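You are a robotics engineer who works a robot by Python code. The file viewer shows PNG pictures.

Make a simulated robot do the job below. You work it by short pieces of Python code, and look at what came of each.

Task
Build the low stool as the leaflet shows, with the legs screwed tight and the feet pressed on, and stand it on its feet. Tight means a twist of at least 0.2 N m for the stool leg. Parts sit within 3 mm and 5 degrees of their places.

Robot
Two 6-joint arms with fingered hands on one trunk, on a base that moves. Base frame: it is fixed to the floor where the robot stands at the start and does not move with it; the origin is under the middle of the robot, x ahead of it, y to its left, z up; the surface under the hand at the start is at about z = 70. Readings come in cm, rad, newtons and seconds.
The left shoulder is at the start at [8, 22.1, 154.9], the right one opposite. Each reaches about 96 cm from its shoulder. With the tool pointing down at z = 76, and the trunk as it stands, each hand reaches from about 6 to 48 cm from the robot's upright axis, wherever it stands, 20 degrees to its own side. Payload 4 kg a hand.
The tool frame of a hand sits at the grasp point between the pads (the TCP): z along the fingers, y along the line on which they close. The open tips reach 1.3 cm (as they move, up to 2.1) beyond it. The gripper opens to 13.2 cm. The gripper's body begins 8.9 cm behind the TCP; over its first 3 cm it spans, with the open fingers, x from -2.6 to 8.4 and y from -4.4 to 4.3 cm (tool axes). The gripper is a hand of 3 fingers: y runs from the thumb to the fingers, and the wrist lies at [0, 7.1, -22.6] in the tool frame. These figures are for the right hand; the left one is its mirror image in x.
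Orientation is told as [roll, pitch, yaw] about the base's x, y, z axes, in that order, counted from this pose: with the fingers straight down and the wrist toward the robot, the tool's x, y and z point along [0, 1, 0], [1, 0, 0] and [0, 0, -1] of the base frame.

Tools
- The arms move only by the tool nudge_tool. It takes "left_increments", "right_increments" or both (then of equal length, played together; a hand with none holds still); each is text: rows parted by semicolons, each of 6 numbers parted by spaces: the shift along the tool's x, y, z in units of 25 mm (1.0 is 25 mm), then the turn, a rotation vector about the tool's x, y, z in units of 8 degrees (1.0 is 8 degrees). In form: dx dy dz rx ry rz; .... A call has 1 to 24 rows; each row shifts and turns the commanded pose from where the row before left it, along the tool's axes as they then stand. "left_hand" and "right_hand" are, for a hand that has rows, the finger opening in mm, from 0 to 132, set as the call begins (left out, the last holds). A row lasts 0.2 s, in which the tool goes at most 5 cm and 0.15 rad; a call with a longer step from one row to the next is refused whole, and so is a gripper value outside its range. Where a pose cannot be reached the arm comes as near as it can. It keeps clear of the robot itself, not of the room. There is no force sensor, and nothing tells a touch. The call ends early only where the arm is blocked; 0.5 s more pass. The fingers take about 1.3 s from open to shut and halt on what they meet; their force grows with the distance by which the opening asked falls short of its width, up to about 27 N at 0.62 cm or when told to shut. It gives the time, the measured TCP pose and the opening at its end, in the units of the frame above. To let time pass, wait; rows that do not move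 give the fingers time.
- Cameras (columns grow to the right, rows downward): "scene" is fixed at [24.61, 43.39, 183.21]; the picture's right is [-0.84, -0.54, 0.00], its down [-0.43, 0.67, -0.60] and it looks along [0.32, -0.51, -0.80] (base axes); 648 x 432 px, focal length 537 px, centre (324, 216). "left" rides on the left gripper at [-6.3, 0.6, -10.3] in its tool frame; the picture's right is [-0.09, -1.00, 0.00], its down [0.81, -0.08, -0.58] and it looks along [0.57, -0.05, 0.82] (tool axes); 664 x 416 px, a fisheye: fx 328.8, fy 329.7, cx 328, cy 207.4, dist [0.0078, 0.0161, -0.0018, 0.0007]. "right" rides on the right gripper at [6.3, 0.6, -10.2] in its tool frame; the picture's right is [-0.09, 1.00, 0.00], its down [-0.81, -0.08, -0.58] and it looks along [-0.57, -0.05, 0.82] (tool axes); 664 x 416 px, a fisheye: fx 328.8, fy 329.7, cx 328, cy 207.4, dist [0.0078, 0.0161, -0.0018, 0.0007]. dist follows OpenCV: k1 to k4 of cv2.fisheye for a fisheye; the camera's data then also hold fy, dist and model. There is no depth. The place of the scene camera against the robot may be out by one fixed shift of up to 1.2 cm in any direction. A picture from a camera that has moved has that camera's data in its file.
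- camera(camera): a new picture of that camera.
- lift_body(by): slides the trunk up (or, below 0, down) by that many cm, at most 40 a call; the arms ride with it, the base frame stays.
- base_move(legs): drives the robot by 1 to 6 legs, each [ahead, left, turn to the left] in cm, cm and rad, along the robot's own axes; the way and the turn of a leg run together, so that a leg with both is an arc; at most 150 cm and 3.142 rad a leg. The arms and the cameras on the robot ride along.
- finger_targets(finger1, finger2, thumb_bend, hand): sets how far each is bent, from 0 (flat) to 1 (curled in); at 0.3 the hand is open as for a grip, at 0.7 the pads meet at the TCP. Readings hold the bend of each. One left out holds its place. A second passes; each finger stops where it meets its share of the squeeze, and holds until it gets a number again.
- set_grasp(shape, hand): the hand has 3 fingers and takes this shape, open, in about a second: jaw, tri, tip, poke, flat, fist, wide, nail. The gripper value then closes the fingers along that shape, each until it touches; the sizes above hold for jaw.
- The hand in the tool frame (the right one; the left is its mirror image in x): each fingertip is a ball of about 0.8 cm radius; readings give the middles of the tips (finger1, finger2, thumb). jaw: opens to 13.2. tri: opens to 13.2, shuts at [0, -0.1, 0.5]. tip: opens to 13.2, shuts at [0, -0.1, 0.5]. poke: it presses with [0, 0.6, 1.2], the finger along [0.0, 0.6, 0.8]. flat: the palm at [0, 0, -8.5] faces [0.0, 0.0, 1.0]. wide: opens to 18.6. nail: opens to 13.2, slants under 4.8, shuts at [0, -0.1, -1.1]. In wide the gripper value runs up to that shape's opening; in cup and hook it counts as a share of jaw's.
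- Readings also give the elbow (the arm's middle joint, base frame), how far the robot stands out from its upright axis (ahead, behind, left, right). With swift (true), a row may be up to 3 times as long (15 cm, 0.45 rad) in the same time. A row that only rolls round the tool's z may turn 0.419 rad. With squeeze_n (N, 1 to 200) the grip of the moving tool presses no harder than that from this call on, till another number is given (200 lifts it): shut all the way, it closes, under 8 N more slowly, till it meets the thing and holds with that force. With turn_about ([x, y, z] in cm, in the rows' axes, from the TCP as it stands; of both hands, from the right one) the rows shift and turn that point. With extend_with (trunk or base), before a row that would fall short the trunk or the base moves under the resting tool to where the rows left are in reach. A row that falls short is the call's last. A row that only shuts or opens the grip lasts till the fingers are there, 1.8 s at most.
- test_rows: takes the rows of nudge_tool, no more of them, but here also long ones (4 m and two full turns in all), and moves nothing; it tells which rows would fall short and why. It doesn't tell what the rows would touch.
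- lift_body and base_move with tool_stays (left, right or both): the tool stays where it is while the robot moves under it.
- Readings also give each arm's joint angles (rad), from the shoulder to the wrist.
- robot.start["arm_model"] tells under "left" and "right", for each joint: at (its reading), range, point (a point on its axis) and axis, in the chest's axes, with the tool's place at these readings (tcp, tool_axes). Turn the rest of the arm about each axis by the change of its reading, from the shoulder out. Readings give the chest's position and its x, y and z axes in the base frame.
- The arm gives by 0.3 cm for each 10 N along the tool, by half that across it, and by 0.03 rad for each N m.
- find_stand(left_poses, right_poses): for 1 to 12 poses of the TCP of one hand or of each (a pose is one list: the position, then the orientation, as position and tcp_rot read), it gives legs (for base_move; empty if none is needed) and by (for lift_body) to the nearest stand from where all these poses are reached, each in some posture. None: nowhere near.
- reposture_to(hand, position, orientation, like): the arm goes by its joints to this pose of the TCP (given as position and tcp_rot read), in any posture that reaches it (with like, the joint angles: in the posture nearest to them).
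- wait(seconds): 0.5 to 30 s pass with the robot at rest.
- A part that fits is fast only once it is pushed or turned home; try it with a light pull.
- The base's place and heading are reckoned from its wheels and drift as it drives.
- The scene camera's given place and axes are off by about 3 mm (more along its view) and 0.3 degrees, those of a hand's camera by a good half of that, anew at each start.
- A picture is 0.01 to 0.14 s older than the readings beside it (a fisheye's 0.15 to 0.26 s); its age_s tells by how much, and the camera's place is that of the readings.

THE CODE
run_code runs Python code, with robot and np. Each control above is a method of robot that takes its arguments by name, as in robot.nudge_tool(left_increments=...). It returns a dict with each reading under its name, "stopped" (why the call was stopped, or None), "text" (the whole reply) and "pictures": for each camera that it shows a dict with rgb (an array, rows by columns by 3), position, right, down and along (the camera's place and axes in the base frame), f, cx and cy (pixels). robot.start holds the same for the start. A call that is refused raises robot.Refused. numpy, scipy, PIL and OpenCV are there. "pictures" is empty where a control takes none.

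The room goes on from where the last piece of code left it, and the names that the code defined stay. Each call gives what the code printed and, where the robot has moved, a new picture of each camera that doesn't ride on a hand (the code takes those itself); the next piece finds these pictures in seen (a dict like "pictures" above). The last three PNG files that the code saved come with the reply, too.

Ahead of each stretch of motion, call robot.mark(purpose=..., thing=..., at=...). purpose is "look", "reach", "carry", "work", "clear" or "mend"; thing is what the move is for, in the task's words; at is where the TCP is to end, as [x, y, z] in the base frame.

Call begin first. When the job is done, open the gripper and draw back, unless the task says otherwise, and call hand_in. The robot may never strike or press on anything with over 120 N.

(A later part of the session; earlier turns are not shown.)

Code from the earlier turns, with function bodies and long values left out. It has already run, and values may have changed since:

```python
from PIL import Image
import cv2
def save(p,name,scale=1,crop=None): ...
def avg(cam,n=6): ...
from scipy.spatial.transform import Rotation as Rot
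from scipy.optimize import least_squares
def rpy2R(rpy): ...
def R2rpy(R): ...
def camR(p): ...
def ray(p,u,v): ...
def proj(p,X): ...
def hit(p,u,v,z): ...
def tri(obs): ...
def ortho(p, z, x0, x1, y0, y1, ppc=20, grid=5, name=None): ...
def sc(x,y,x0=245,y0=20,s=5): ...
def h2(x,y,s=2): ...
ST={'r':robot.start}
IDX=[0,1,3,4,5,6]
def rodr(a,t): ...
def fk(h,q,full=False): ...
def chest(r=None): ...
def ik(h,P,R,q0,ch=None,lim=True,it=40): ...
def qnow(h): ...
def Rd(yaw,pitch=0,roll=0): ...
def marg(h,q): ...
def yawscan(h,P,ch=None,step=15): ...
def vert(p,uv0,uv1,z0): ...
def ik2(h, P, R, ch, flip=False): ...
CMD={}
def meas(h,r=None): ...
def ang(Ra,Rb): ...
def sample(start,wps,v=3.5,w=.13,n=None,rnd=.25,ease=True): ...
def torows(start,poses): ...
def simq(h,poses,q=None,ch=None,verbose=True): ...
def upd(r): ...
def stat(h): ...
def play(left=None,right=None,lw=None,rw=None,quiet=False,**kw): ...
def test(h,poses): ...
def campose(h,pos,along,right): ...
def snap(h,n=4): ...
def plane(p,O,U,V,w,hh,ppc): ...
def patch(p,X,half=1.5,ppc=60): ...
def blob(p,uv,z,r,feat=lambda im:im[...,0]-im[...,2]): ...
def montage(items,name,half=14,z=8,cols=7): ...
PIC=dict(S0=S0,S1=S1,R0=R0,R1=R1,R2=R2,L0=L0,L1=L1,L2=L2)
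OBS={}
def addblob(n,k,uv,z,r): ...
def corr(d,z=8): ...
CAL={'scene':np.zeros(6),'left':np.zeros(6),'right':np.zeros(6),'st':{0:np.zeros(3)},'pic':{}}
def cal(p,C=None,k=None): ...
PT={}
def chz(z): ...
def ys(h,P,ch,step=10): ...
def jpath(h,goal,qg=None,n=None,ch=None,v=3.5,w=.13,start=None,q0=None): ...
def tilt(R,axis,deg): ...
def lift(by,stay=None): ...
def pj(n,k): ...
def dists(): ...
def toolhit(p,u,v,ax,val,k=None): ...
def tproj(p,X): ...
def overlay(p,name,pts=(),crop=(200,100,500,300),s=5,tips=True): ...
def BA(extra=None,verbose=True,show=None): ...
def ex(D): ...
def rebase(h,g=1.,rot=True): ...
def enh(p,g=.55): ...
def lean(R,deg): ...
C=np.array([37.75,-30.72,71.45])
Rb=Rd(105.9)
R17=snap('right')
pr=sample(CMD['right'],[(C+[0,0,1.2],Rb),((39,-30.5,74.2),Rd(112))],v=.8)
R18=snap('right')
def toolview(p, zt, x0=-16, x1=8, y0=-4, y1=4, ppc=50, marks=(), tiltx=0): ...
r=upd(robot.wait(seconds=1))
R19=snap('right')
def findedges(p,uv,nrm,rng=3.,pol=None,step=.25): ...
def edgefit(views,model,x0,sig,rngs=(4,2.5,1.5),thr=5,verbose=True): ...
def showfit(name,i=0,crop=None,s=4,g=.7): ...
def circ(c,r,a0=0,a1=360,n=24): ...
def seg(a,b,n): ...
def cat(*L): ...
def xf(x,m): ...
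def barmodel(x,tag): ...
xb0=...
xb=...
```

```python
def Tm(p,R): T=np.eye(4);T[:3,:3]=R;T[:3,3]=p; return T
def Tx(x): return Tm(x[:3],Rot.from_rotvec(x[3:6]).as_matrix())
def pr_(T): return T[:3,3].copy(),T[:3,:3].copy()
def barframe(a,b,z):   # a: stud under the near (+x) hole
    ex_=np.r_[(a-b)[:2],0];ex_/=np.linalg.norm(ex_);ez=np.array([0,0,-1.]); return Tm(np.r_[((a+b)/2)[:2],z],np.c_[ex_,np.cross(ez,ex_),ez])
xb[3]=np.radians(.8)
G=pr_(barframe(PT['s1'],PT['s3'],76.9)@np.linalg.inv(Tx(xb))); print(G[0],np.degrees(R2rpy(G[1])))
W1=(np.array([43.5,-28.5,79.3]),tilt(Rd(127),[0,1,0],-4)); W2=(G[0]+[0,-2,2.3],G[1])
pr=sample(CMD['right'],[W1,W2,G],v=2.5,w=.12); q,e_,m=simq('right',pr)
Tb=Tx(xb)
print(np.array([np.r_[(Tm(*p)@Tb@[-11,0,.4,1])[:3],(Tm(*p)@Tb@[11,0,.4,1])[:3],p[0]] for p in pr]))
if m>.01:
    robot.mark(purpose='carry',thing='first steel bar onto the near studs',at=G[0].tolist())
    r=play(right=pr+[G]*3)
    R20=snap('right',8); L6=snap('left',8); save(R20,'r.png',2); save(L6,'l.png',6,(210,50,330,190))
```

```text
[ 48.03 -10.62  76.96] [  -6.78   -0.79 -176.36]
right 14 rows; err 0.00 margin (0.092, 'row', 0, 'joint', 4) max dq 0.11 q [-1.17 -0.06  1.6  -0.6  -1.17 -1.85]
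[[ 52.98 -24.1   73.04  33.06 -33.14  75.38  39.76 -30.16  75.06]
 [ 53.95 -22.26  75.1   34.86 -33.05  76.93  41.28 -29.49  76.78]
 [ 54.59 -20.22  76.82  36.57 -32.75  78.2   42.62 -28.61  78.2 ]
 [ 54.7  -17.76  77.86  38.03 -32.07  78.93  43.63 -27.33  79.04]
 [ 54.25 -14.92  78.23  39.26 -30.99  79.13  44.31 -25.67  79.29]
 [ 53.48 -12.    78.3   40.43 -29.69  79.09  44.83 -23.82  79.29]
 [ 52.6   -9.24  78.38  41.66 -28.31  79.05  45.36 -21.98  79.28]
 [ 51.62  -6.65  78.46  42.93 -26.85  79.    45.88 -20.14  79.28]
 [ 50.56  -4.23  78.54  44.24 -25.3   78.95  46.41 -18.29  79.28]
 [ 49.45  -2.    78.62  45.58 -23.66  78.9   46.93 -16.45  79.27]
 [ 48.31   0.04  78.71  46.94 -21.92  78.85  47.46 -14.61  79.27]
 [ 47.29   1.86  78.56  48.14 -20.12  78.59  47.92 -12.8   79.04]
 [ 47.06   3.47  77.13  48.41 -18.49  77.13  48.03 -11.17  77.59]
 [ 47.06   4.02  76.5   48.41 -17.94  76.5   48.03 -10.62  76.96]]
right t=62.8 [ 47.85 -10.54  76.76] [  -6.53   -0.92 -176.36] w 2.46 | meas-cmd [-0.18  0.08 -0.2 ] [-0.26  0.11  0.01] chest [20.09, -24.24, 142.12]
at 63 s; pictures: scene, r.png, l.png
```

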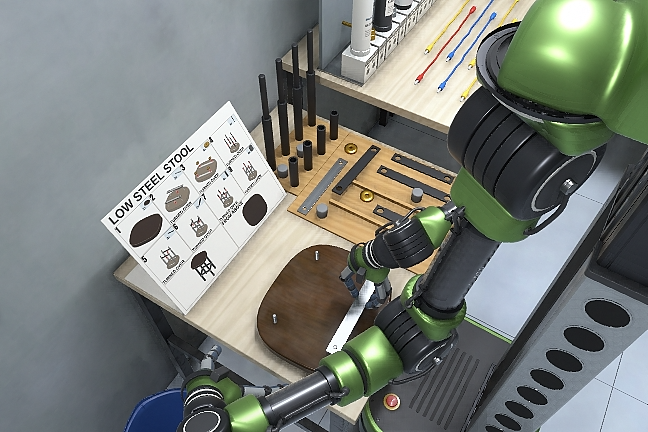

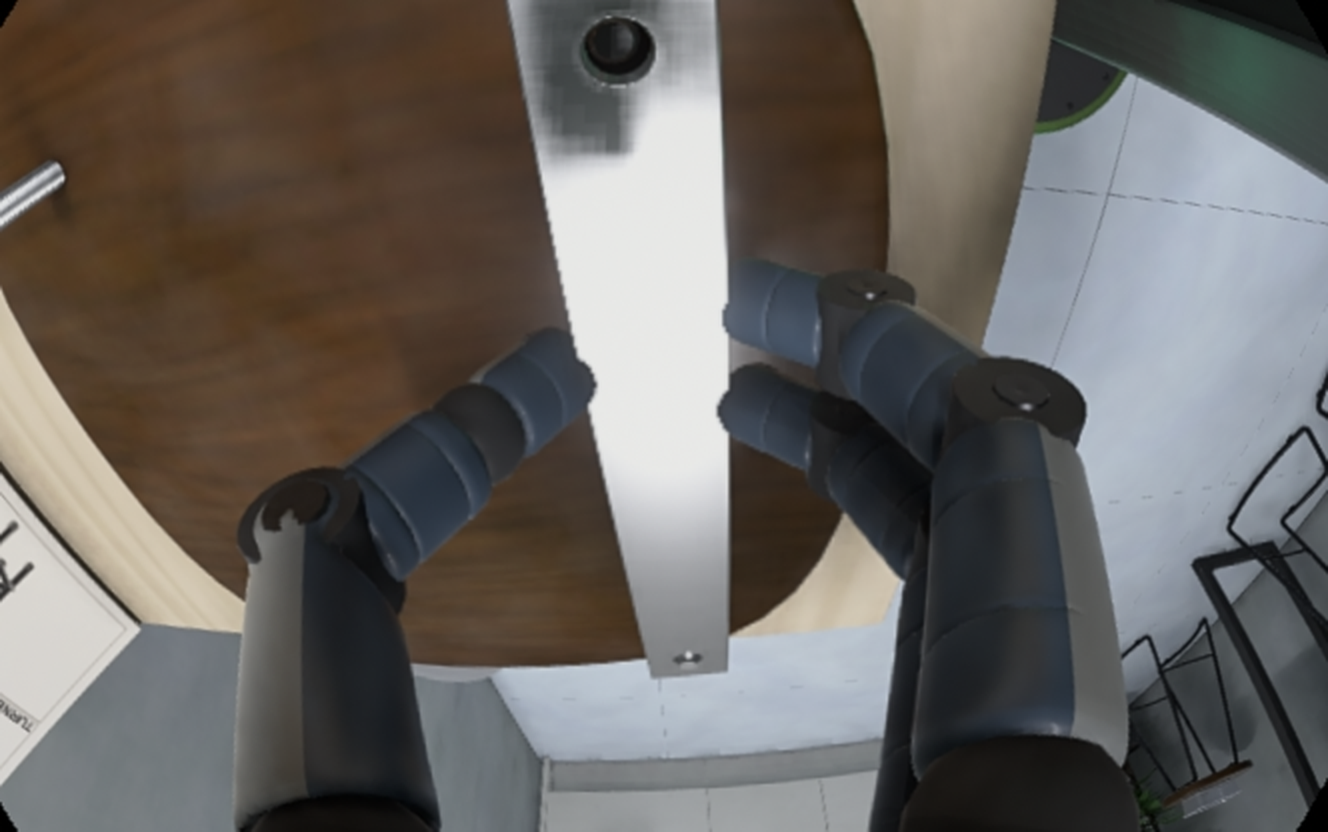

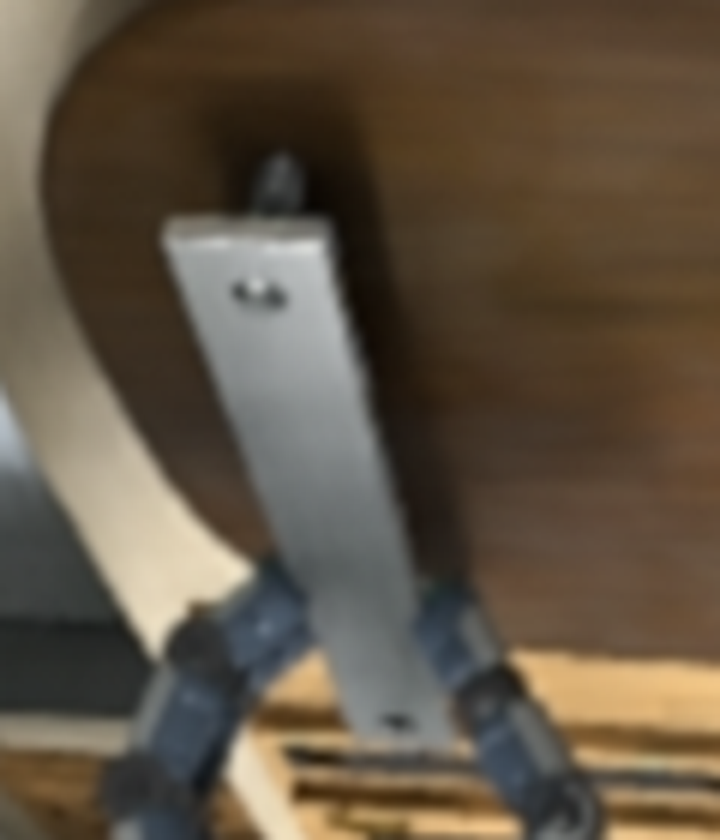

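```python
xb2=edgefit([(R20,lambda X:tproj(R20,X),0)],barmodel,xb,[.3,.3,.3,.03,.05,.02,.003,.01,.01]); print(xb2[:3],np.degrees(xb2[3:6]))
Tw=Tm(*R20['tool'])@Tx(xb2); h1=(Tw@[9.51,0,0,1])[:3];h3=(Tw@[-9.51,0,0,1])[:3]; print('holes',h1,h3,'studs',PT['s1'],PT['s3'])
c=cal(R20); pts=np.vstack([proj(c,circ(PT['s1'],.3,n=16)[0]),proj(c,circ(h1,.5,n=24)[0])])
overlay(enh(R20,.45),'r.png',pts,crop=(280,0,340,50),s=14,tips=False)
c=cal(L6,k='L3'); E=barmodel(np.r_[0,0,0,0,0,0,xb[6:]],0)[0]; E=np.vstack([E,circ((-9.51,0,0),.5)[0]])@Tw[:3,:3].T+Tw[:3,3]
pts=np.vstack([proj(c,E),proj(c,circ(PT['s3'],.3,n=10)[0]),proj(c,PT['s3']-[0,0,3])])
overlay(enh(L6,.7),'l.png',pts,crop=(225,65,295,180),s=10,tips=False)
```

```text
edgefit n [107] med|r| [0.23]
[-3.51  0.08  0.93] [2.12 9.49 0.26]
holes [ 48.07 -16.45  76.73] [46.99  2.52 75.75] studs [ 48.32 -16.45  75.99] [47.16  2.53 76.  ]
at 63 s; pictures: r.png, l.png
```

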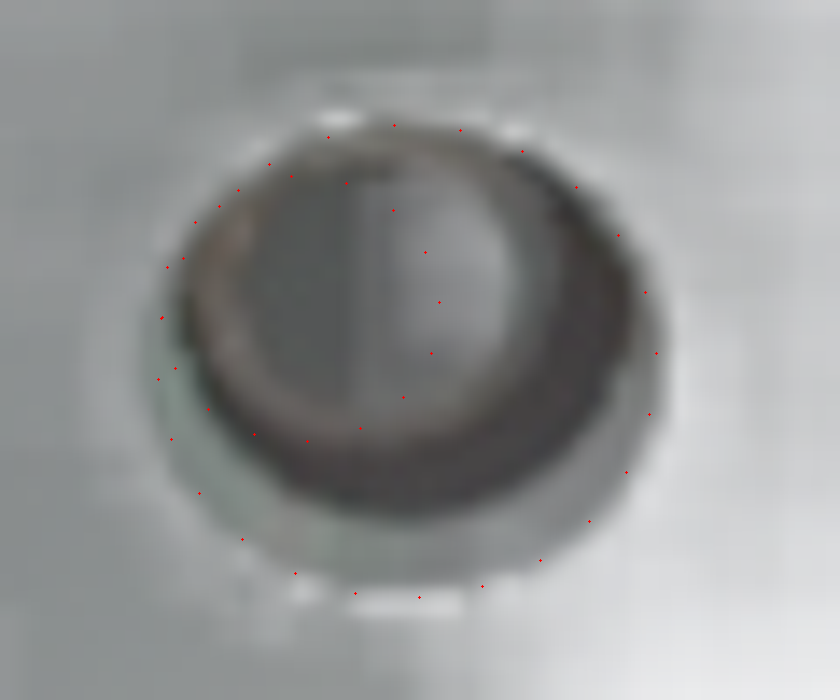

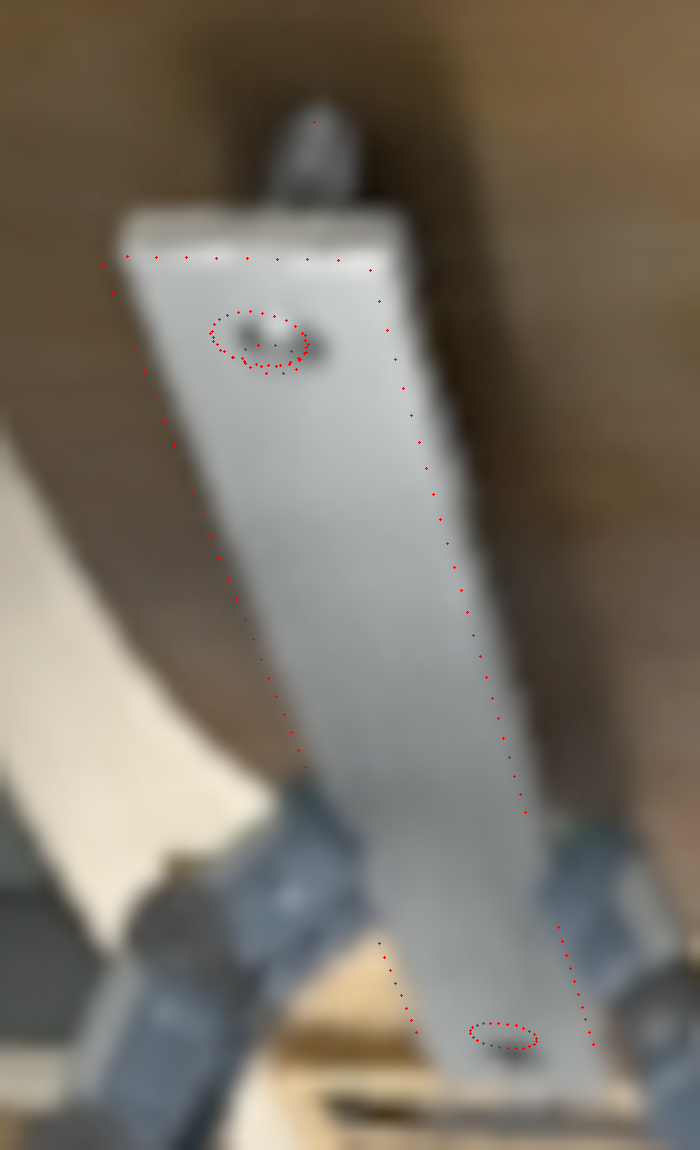

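```python
P,R=CMD['right']; R=Rot.from_euler('z',.22,degrees=True).as_matrix()@R; P=P+[.06,.06,0]
robot.mark(purpose='carry',thing='first steel bar down onto the near studs',at=(P+[0,0,-2.1]).tolist())
r=play(right=[(P+[0,0,-dz],R) for dz in (.05,.25,.5,.8,1.2,1.6,1.95,2.05,2.05,2.05)]); print(r['right_fingertips'])
R21=snap('right'); L7=snap('left'); save(R21,'r.png',2); save(L7,'l.png',6,(210,50,330,190))
```

```text
right t=65.4 [ 48.2  -10.62  74.81] [  -6.7    -0.86 -176.53] w 0.66 | meas-cmd [ 0.11 -0.06 -0.1 ] [-0.08  0.06 -0.39] chest [20.09, -24.25, 142.12]
[[1.2, 0.27, 0.16], [-1.18, 0.39, 0.14], [-0.05, -0.11, -0.2]]
at 65 s; pictures: scene, r.png, l.png
```

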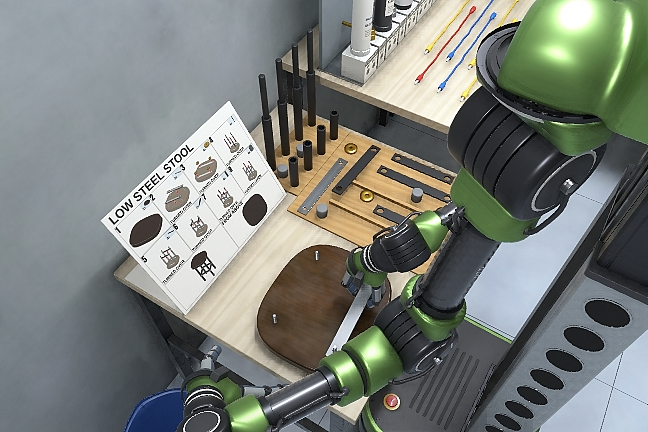

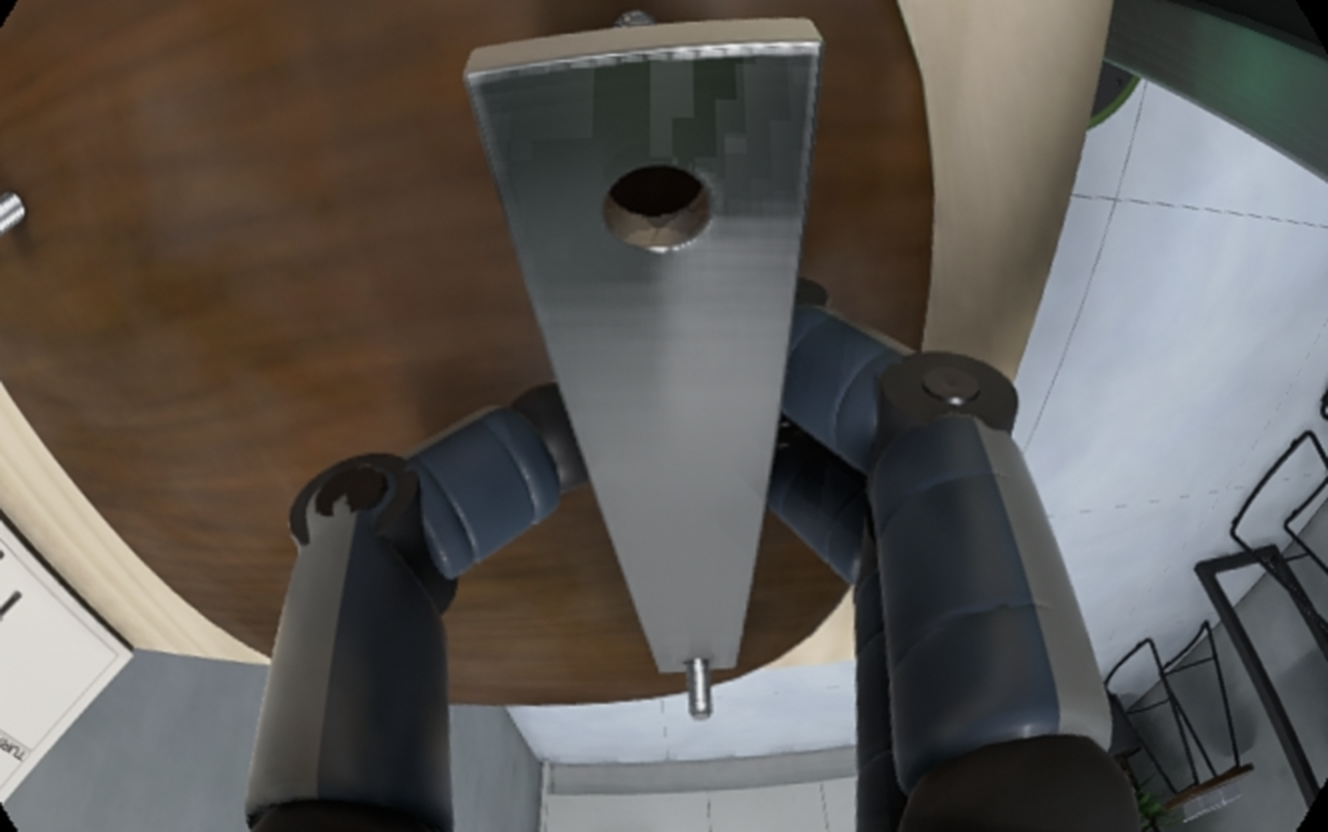

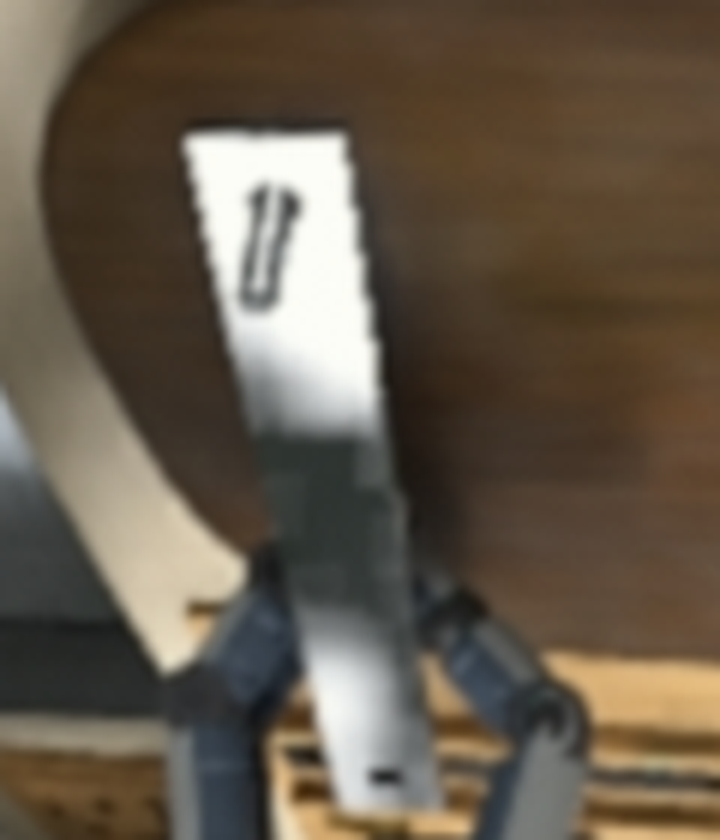

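```python
def barmodel2(x,tag):
    w=1.405;e=10.98;r=.52
    return xf(x,cat(seg((10.6,-w,0),(-10.5,-w,0),40),seg((10.6,w,0),(-10.5,w,0),40),circ((9.51,0,0),r),seg((e,-1.2,0),(e,1.2,0),8)))
def clickfit(p,prj,pts,uvs,x0,sig):
    x0=np.array(x0,float); f=lambda x:np.r_[(prj(xf(x,(np.array(pts,float),np.zeros((1,3))))[0])-np.array(uvs)).ravel(),(x-x0)/sig]
    s=least_squares(f,x0); print('click res',np.abs(s.fun[:2*len(pts)]).max().round(1)); return s.x
x=clickfit(R21,lambda X:tproj(R21,X),[(11,-1.4,0),(11,1.4,0),(-11,-1.4,0),(-11,1.4,0),(9.51,0,0)],[h2(465,78),h2(822,45),h2(660,672),h2(737,668),h2(657,208)],[-3.5,0,-1,0,.35,0],np.array([1,1,1,.1,.2,.1]))
x3=edgefit([(R21,lambda X:tproj(R21,X),0)],barmodel2,x,[.3,.3,.3,.05,.05,.02]); print(x3[:3],np.degrees(x3[3:6]))
Tw=Tm(*R21['tool'])@Tx(x3); print('holes',(Tw@[9.51,0,0,1])[:3],(Tw@[-9.51,0,0,1])[:3],'studs',PT['s1'],PT['s3'],np.degrees(R2rpy(Tw[:3,:3])))
c=cal(R21); overlay(enh(R21,.6),'r.png',np.vstack([proj(c,circ(PT['s3'],.3,n=12)[0]),proj(c,circ(PT['s1']-[0,0,3],.4,n=12)[0]),proj(c,circ(PT['s1'],.3,n=12)[0])]),crop=(220,0,440,380),s=3)
```

```text
click res 2.2
edgefit n [95] med|r| [0.15]
[-4.39  0.33 -1.05] [ 0.34 21.45  0.51]
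holes [ 48.14 -15.6   78.79] [47.14  2.77 73.94] studs [ 48.32 -16.45  75.99] [47.16  2.53 76.  ] [  14.75   -0.49 -177.01]
at 65 s; pictures: r.png
```

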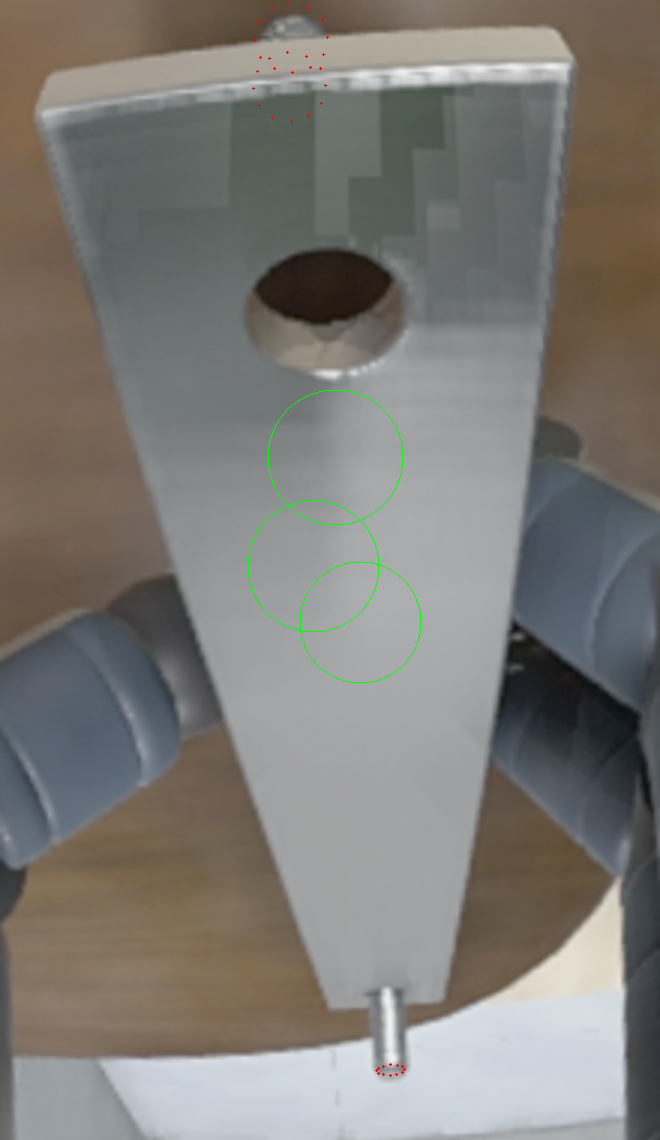

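```python
LOG=[]
def upd(r):
    ST['r']=r; LOG.append({k:v for k,v in r.items() if k not in('pictures','text')})
    if r.get('stopped'): print('STOPPED:',r['stopped'])
    return r
upd(ST['r'])
P,R=CMD['right']
robot.mark(purpose='mend',thing='first steel bar, eased onto the second stud',at=(P+[0,0,.5]).tolist())
r=play(right=[(P+[0,0,.15],R),(P+[0,0,.3],R)],rw=13,quiet=True)
r=play(right=[(P+[0,0,.5],R)]*4,rw=20); print(r['right_fingertips'])
R22=snap('right'); save(R22,'r.png',2)
```

```text
right t=68.0 [ 48.21 -10.59  75.34] [  -6.7    -0.92 -176.47] w 2.02 | meas-cmd [ 0.12 -0.03 -0.07] [-0.08  0.12 -0.33] chest [20.07, -24.24, 142.12]
[[1.14, 1.82, 0.52], [-1.21, 2.01, 0.59], [0.03, -2.01, 0.5]]
at 68 s; pictures: scene, r.png
```

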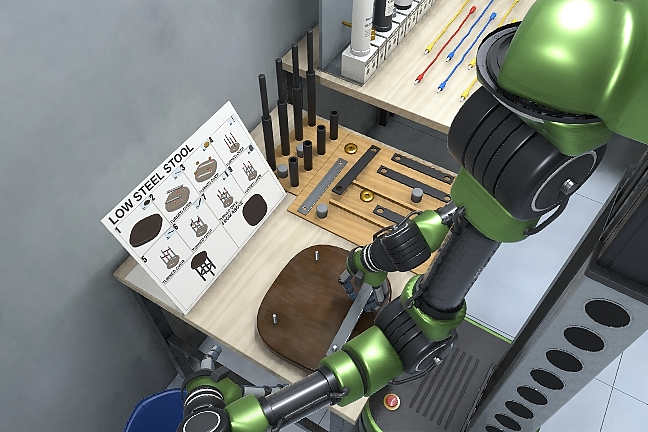

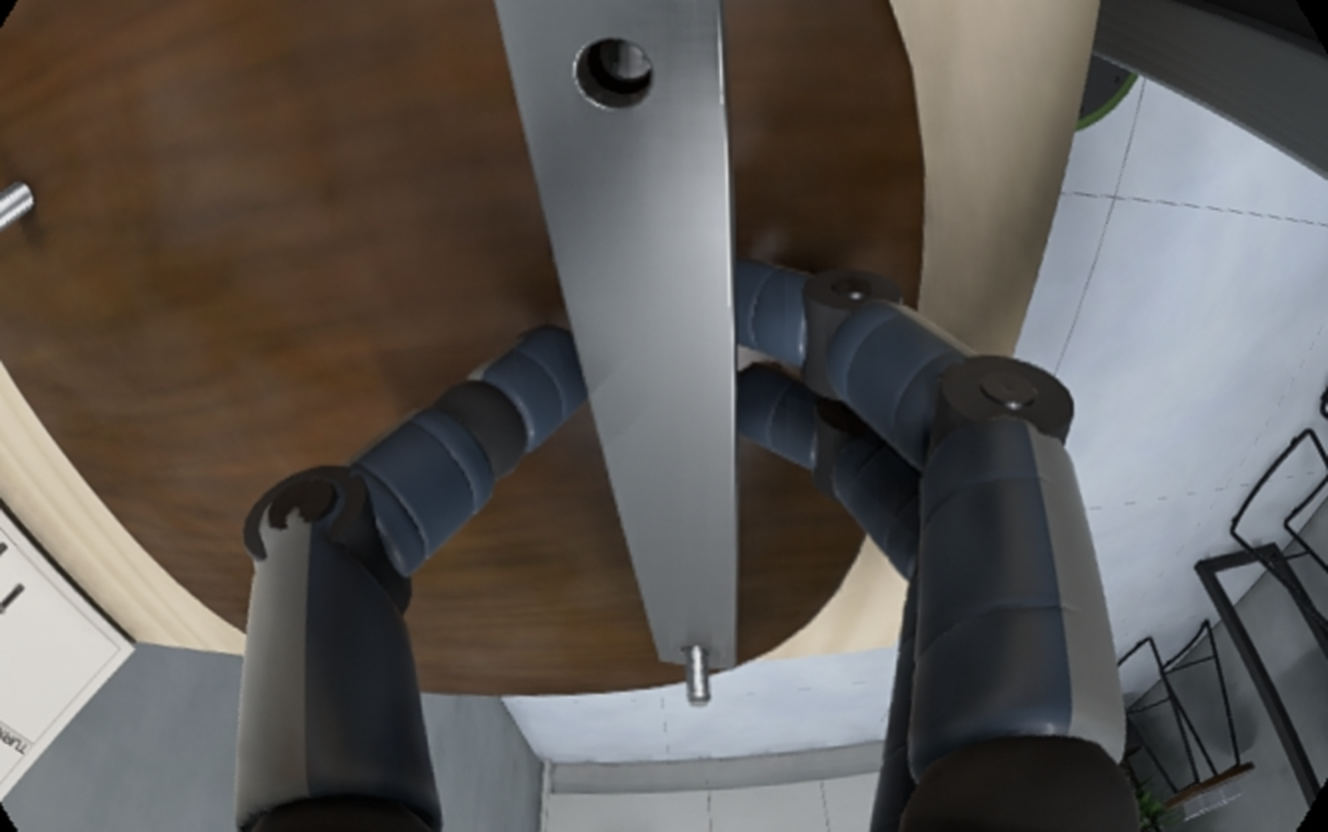

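```python
x=clickfit(R22,lambda X:tproj(R22,X),[(-11,-1.4,0),(-11,1.4,0),(9.51,0,0)],[h2(657,660),h2(736,667),h2(613,73)],[-3.5,0,.6,-.2,.27,0],np.array([1,1,.3,.1,.1,.1]))
x3=edgefit([(R22,lambda X:tproj(R22,X),0)],barmodel2,x,[.3,.3,.3,.2,.05,.02],rngs=(8,5,3,2)); print(x3[:3],np.degrees(x3[3:6]))
Tw=Tm(*R22['tool'])@Tx(x3); print('holes',(Tw@[9.51,0,0,1])[:3],(Tw@[9.51,0,.4,1])[:3],(Tw@[-9.51,0,0,1])[:3],'studs',PT['s1'],PT['s3'],np.degrees(R2rpy(Tw[:3,:3])))
showfit('r0.png',s=3)
c=cal(R22); overlay(enh(R22,.45),'r.png',np.vstack([proj(c,circ(PT['s1'],.3,n=16)[0]),tproj(R22,xf(x3,circ((9.51,0,.4),.5))[0])]),crop=(278,8,338,62),s=14,tips=False)
```

```text
click res 0.8
edgefit n [102] med|r| [0.22]
[-3.82  0.21  0.89] [-6.09 13.24  0.1 ]
holes [ 48.45 -16.14  75.99] [ 48.41 -16.19  75.59] [47.06  2.71 73.83] studs [ 48.32 -16.45  75.99] [47.16  2.53 76.  ] [   6.55   -6.99 -176.56]
at 68 s; pictures: r0.png, r.png
```

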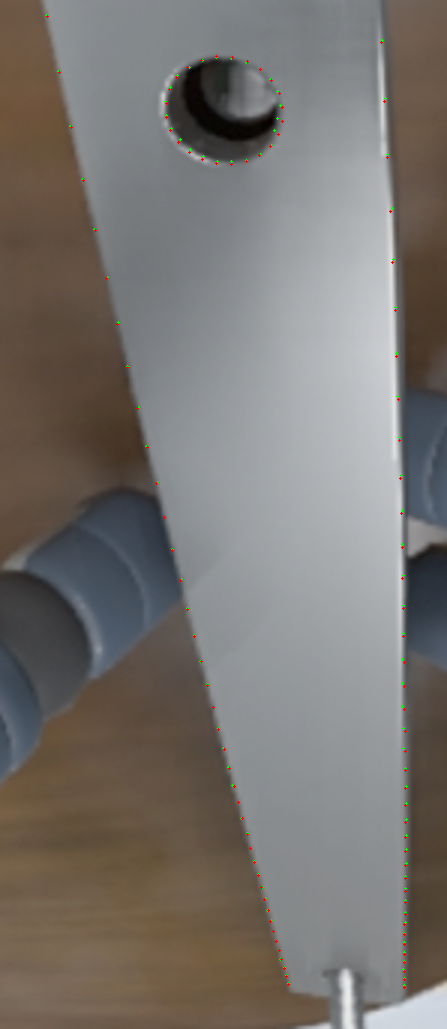

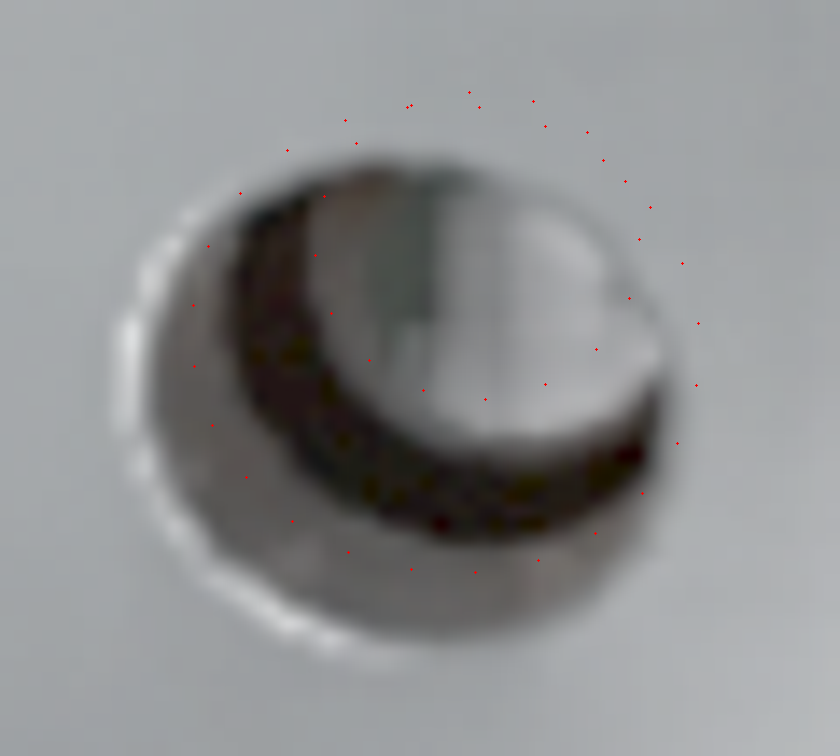

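```python
P,R=CMD['right']
r=play(right=[(P+d_,R) for d_ in ([-.04,-.15,0],[-.08,-.3,-.05],[-.1,-.4,-.25],[-.1,-.4,-.5],[-.1,-.4,-.65],[-.1,-.4,-.65],[-.1,-.4,-.65])]); print(r['right_fingertips'])
R23=snap('right'); save(enh(R23,.6),'r.png',3,(200,0,450,380))
```

```text
right t=70.1 [ 48.02 -11.01  74.59] [  -6.7    -0.92 -176.47] w 1.89 | meas-cmd [ 0.03 -0.05 -0.17] [-0.08  0.12 -0.33] chest [20.1, -24.25, 142.13]
[[1.14, 1.82, 0.52], [-1.27, 1.66, 0.57], [-0.03, -1.87, 0.42]]
at 70 s; pictures: scene, r.png
```

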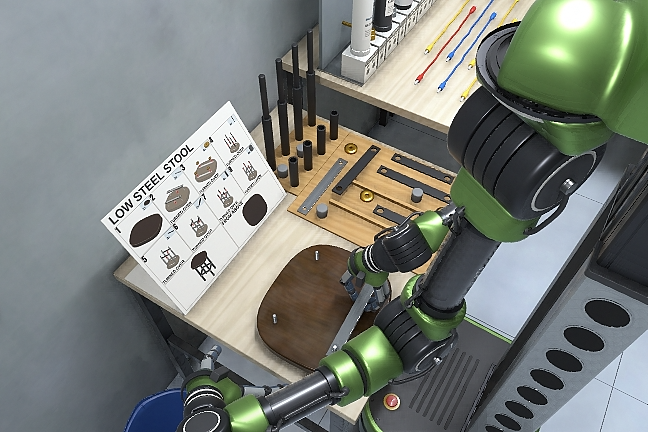

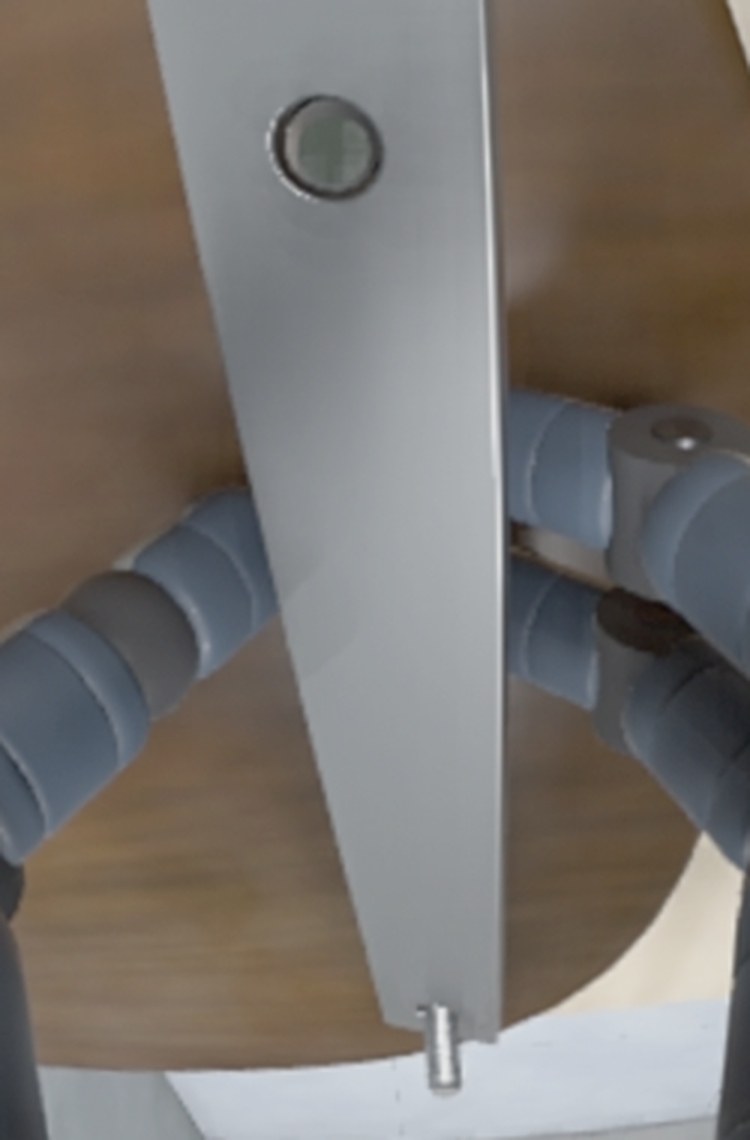

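```python
P,R=CMD['right']
robot.mark(purpose='clear',thing='first steel bar',at=[52,-13,81])
r=play(right=[(P,R)]*3+sample((P,R),[(P+[0,0,3],R),((52,-14,81.5),Rd(182))],v=2)+[(np.array((52,-14,81.5)),Rd(182))]*2,rw=46)
R24=snap('right'); L8=snap('left'); save(R24,'r.png',2); save(L8,'l.png',6,(210,50,420,190))
def fkerr(e,h='right'):
    c=np.array(e['chest position']);C=np.array(e['chest axes']).T; p,R=fk(h,np.array(e[h+'_joint angles'])[IDX]); P,Q=meas(h,e)
    return np.r_[P-(c+C@p),np.degrees(Rot.from_matrix(Q@(C@R).T).as_rotvec())]
print(np.array([fkerr(e) for e in LOG]))
```

```text
right t=73.2 [ 52.05 -14.12  81.49] [  -0.17   -0.11 -178.02] w 4.66 | meas-cmd [ 0.05 -0.12 -0.01] [ 0.17  0.12 -0.02] chest [20.08, -24.24, 142.13]
[[ 0.23 -0.06 -0.15  0.05  0.13 -0.17]
 [ 0.31 -0.18 -0.2   0.02  0.25  0.02]
 [ 0.3  -0.16 -0.1   0.05  0.22 -0.03]
 [ 0.2  -0.07 -0.13  0.11  0.23  0.03]
 [ 0.29 -0.19 -0.03  0.06  0.23  0.07]]
at 73 s; pictures: scene, r.png, l.png
```

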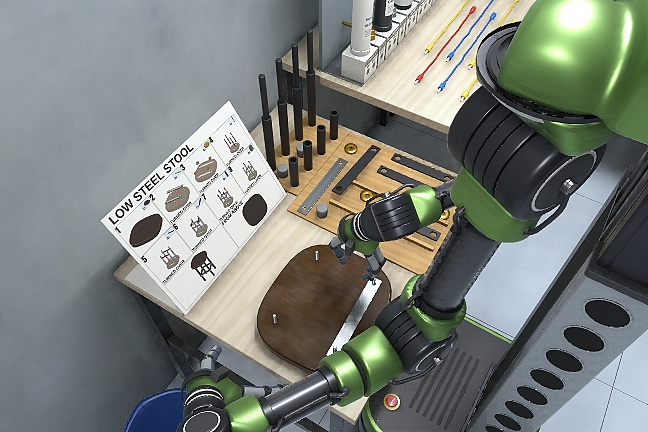

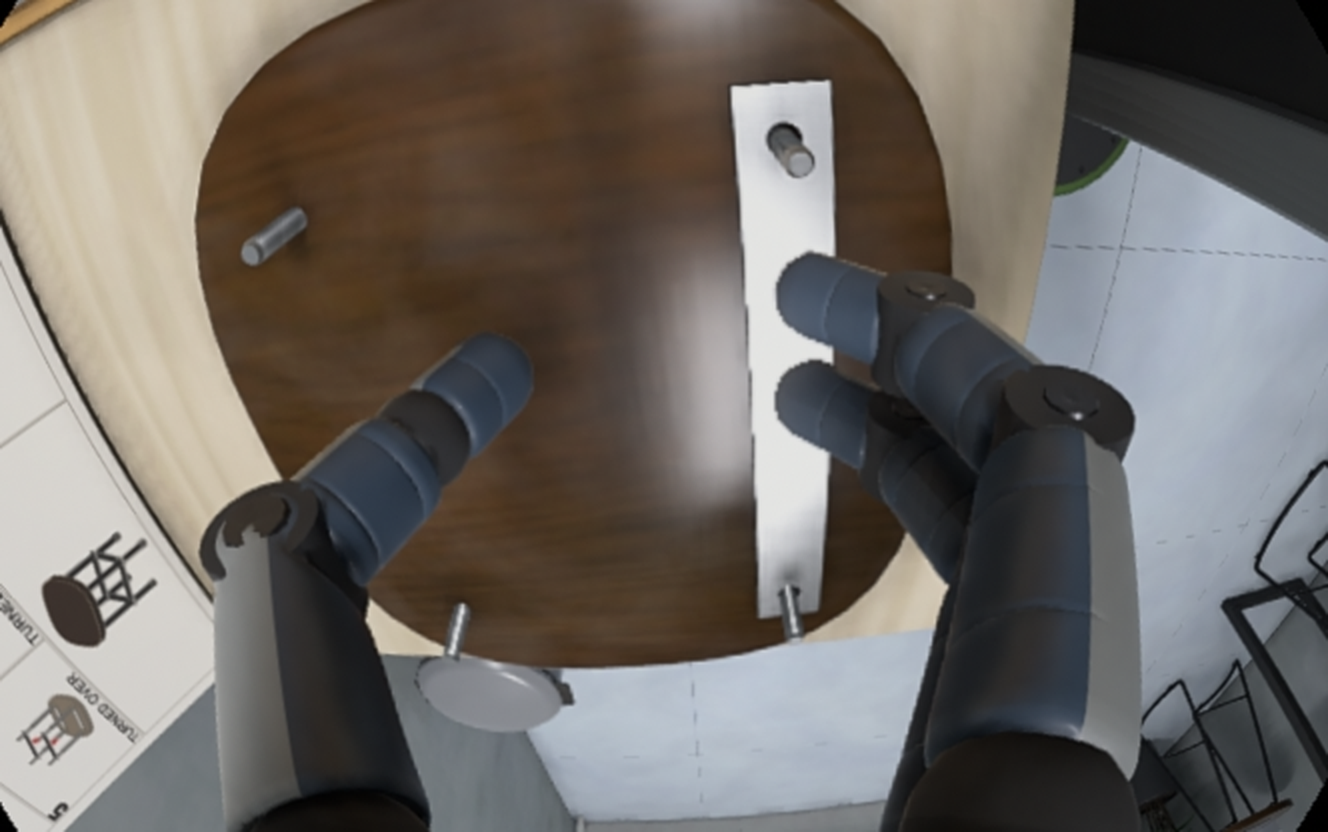

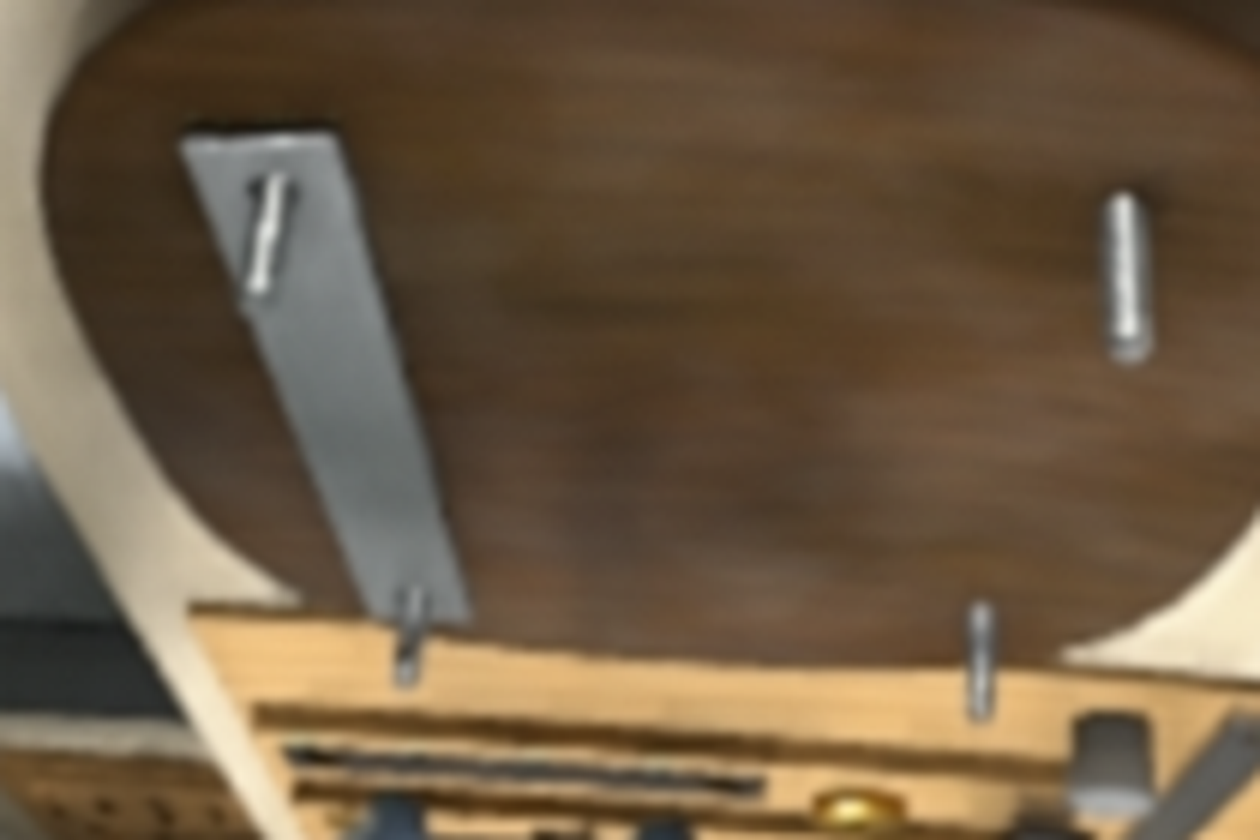

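```python
PIC['R24']=R24
def studmodel(x,tag): return circ(x[:3],x[3],n=20)
new=[]
for n in ('s1','s2','s3','s4','lc'): OBS[(n,'R24')]=pj(n,'R24'); new.append((n,'R24'))
montage([(n+' '+k,enh(PIC[k],.7),OBS[(n,k)]) for n,k in new],'m1.png',half=14,z=10)
def sideview(p,tool,x=0,y0=-10,y1=14,z0=-28,z1=3,ppc=28):
    P,R=tool; ys=y0+(np.arange(int((y1-y0)*ppc))+.5)/ppc; zs=z0+(np.arange(int((z1-z0)*ppc))+.5)/ppc
    X=np.stack([np.full((len(zs),len(ys)),x),ys[None]+0*zs[:,None],zs[:,None]+0*ys[None]],-1)@R.T+P; uv=proj(cal(p),X).astype(np.float32)
    im=cv2.remap(enh(p,.7)['rgb'],uv[...,0],uv[...,1],cv2.INTER_CUBIC)
    for y in range(int(y0),int(y1),2):
        cv2.putText(im,str(y),(int((y-y0)*ppc)-6,12),0,.4,(255,0,0),1)
        for z in range(int(z0),int(z1),2): cv2.drawMarker(im,(int((y-y0)*ppc),int((z-z0)*ppc)),(255,0,0),0,5,1); cv2.putText(im,str(z),(0,int((z-z0)*ppc)+4),0,.4,(255,0,0),1)
    return im
save(np.hstack([sideview(L7,R21['tool']),sideview(L8,R24['tool'])]),'l.png')
```

```text
at 73 s; pictures: m1.png, l.png
```

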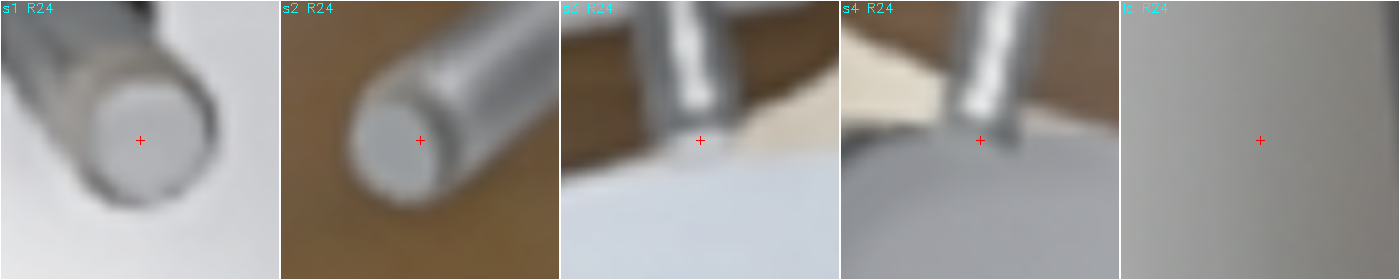

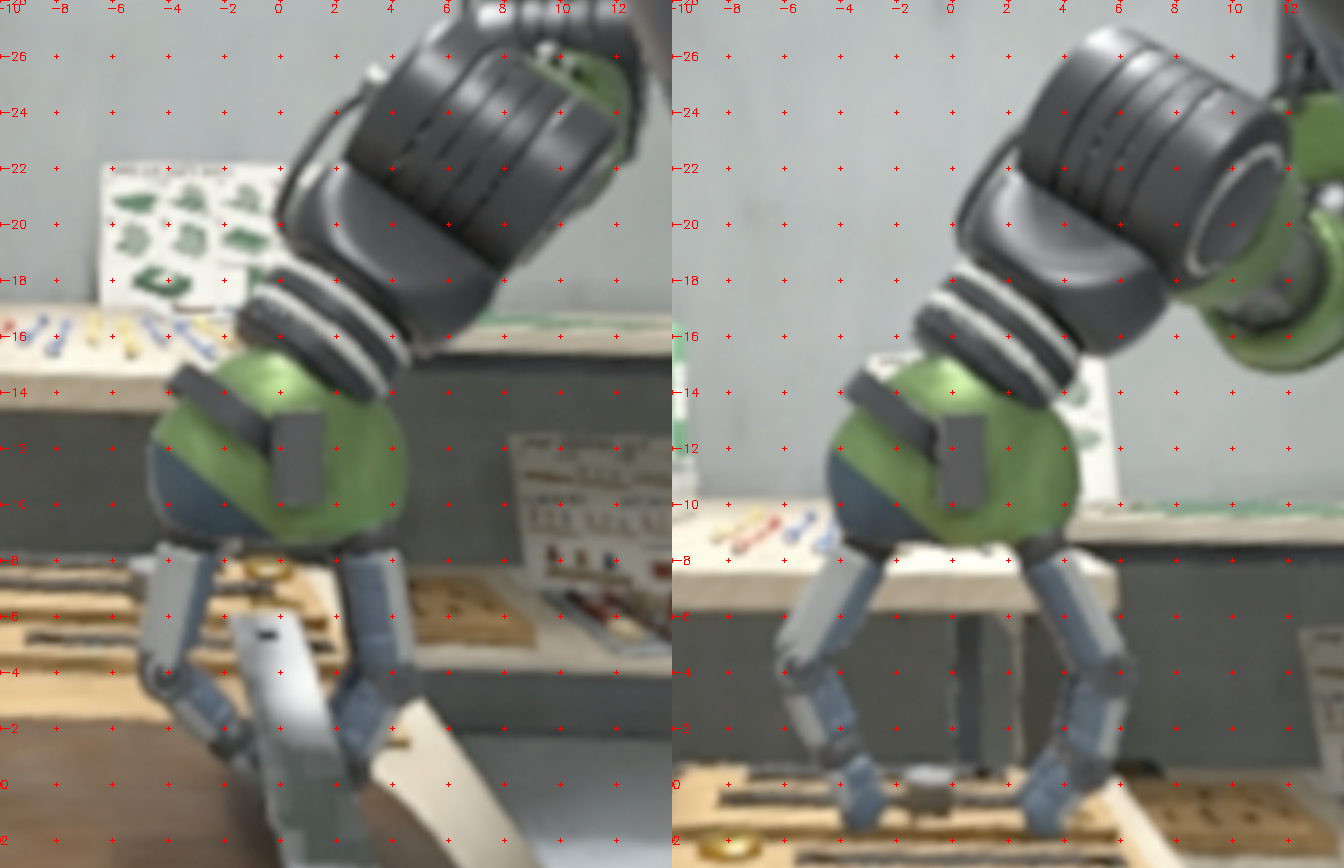

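```python
OBS.pop(('lc','R24')); corr({'s1 R24':(8,-2),'s2 R24':(-22,9),'s3 R24':(-1,3),'s4 R24':(-5,0)},10)
BA(ex,show=['B1','B2','s1','s2','s3','s4','A2']); print(CAL['pic']['R24'][:3],np.degrees(CAL['pic']['R24'][3:]))
G=(np.array([75.95,-37.6,76.0]),Rd(135))
pr=sample(CMD['right'],[((71,-32,79.5),Rd(145)),G],v=3.5); q,e_,m=simq('right',pr)
simq('right',sample(G,[((75.95,-37.6,72.4),Rd(135)),((75.7,-27,72.4),Rd(135))]),q)
if m>.01:
    robot.mark(purpose='reach',thing='second steel bar',at=G[0].tolist())
    r=play(right=pr+[G]*2,rw=6); print(r['right_fingertips'])
    R25=snap('right'); save(R25,'r.png',2); ortho(cal(R25),71.22,66,86,-50,-20,40,grid=1,name='o.png')
```

```text
rms 0.21 big [(('s2', 'R2'), [0.7, 0.8]), (('yc', 'S0'), [0.4, -1.0]), (('s2', 'R24'), [0.9, -0.6])]
scene [ 0.49 -0.    0.42] [ 0.03  0.14 -0.02] sd [0.3  0.33 0.22] [0.14 0.13 0.1 ]
left [ 0.08 -0.12 -0.35] [-0.19 -0.02  0.06] sd [0.07 0.08 0.07] [0.11 0.1  0.09]
right [ 0.12  0.06 -0.02] [-0.11  0.08  0.02] sd [0.04 0.06 0.06] [0.07 0.07 0.07]
A2 [ 63.64 -29.16  71.2 ] [0.05 0.05 0.08]
B1 [ 75.72 -46.88  71.1 ] [0.14 0.09 0.1 ]
B2 [ 75.25 -27.88  71.11] [0.14 0.07 0.1 ]
s1 [ 48.31 -16.47  75.99] [0.03 0.03 0.07]
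s2 [ 63.31 -15.55  75.98] [0.04 0.04 0.07]
s3 [47.15  2.52 75.98] [0.04 0.04 0.07]
s4 [62.14  3.44 75.97] [0.05 0.05 0.07]
[-0.    0.   -0.05] [0.02 0.03 0.02]
right 12 rows; err 0.00 margin (0.692, 'row', 0, 'joint', 4) max dq 0.11 q [-0.31  0.22  1.23 -0.66 -1.17 -1.87]
right 6 rows; err 0.00 margin (0.821, 'row', 5, 'joint', 2) max dq 0.10 q [-0.51  0.4   0.86 -0.74 -1.16 -1.57]
right t=76.2 [ 75.84 -37.5   75.92] [ -0.06  -0.11 134.93] w 0.63 | meas-cmd [-0.11  0.1  -0.08] [ 0.12  0.04 -0.07] chest [20.26, -24.26, 142.08]
[[1.2, 1.16, 0.52], [-1.15, 1.04, 0.52], [0.02, -1.22, 0.44]]
at 76 s; pictures: scene, r.png, o.png
```

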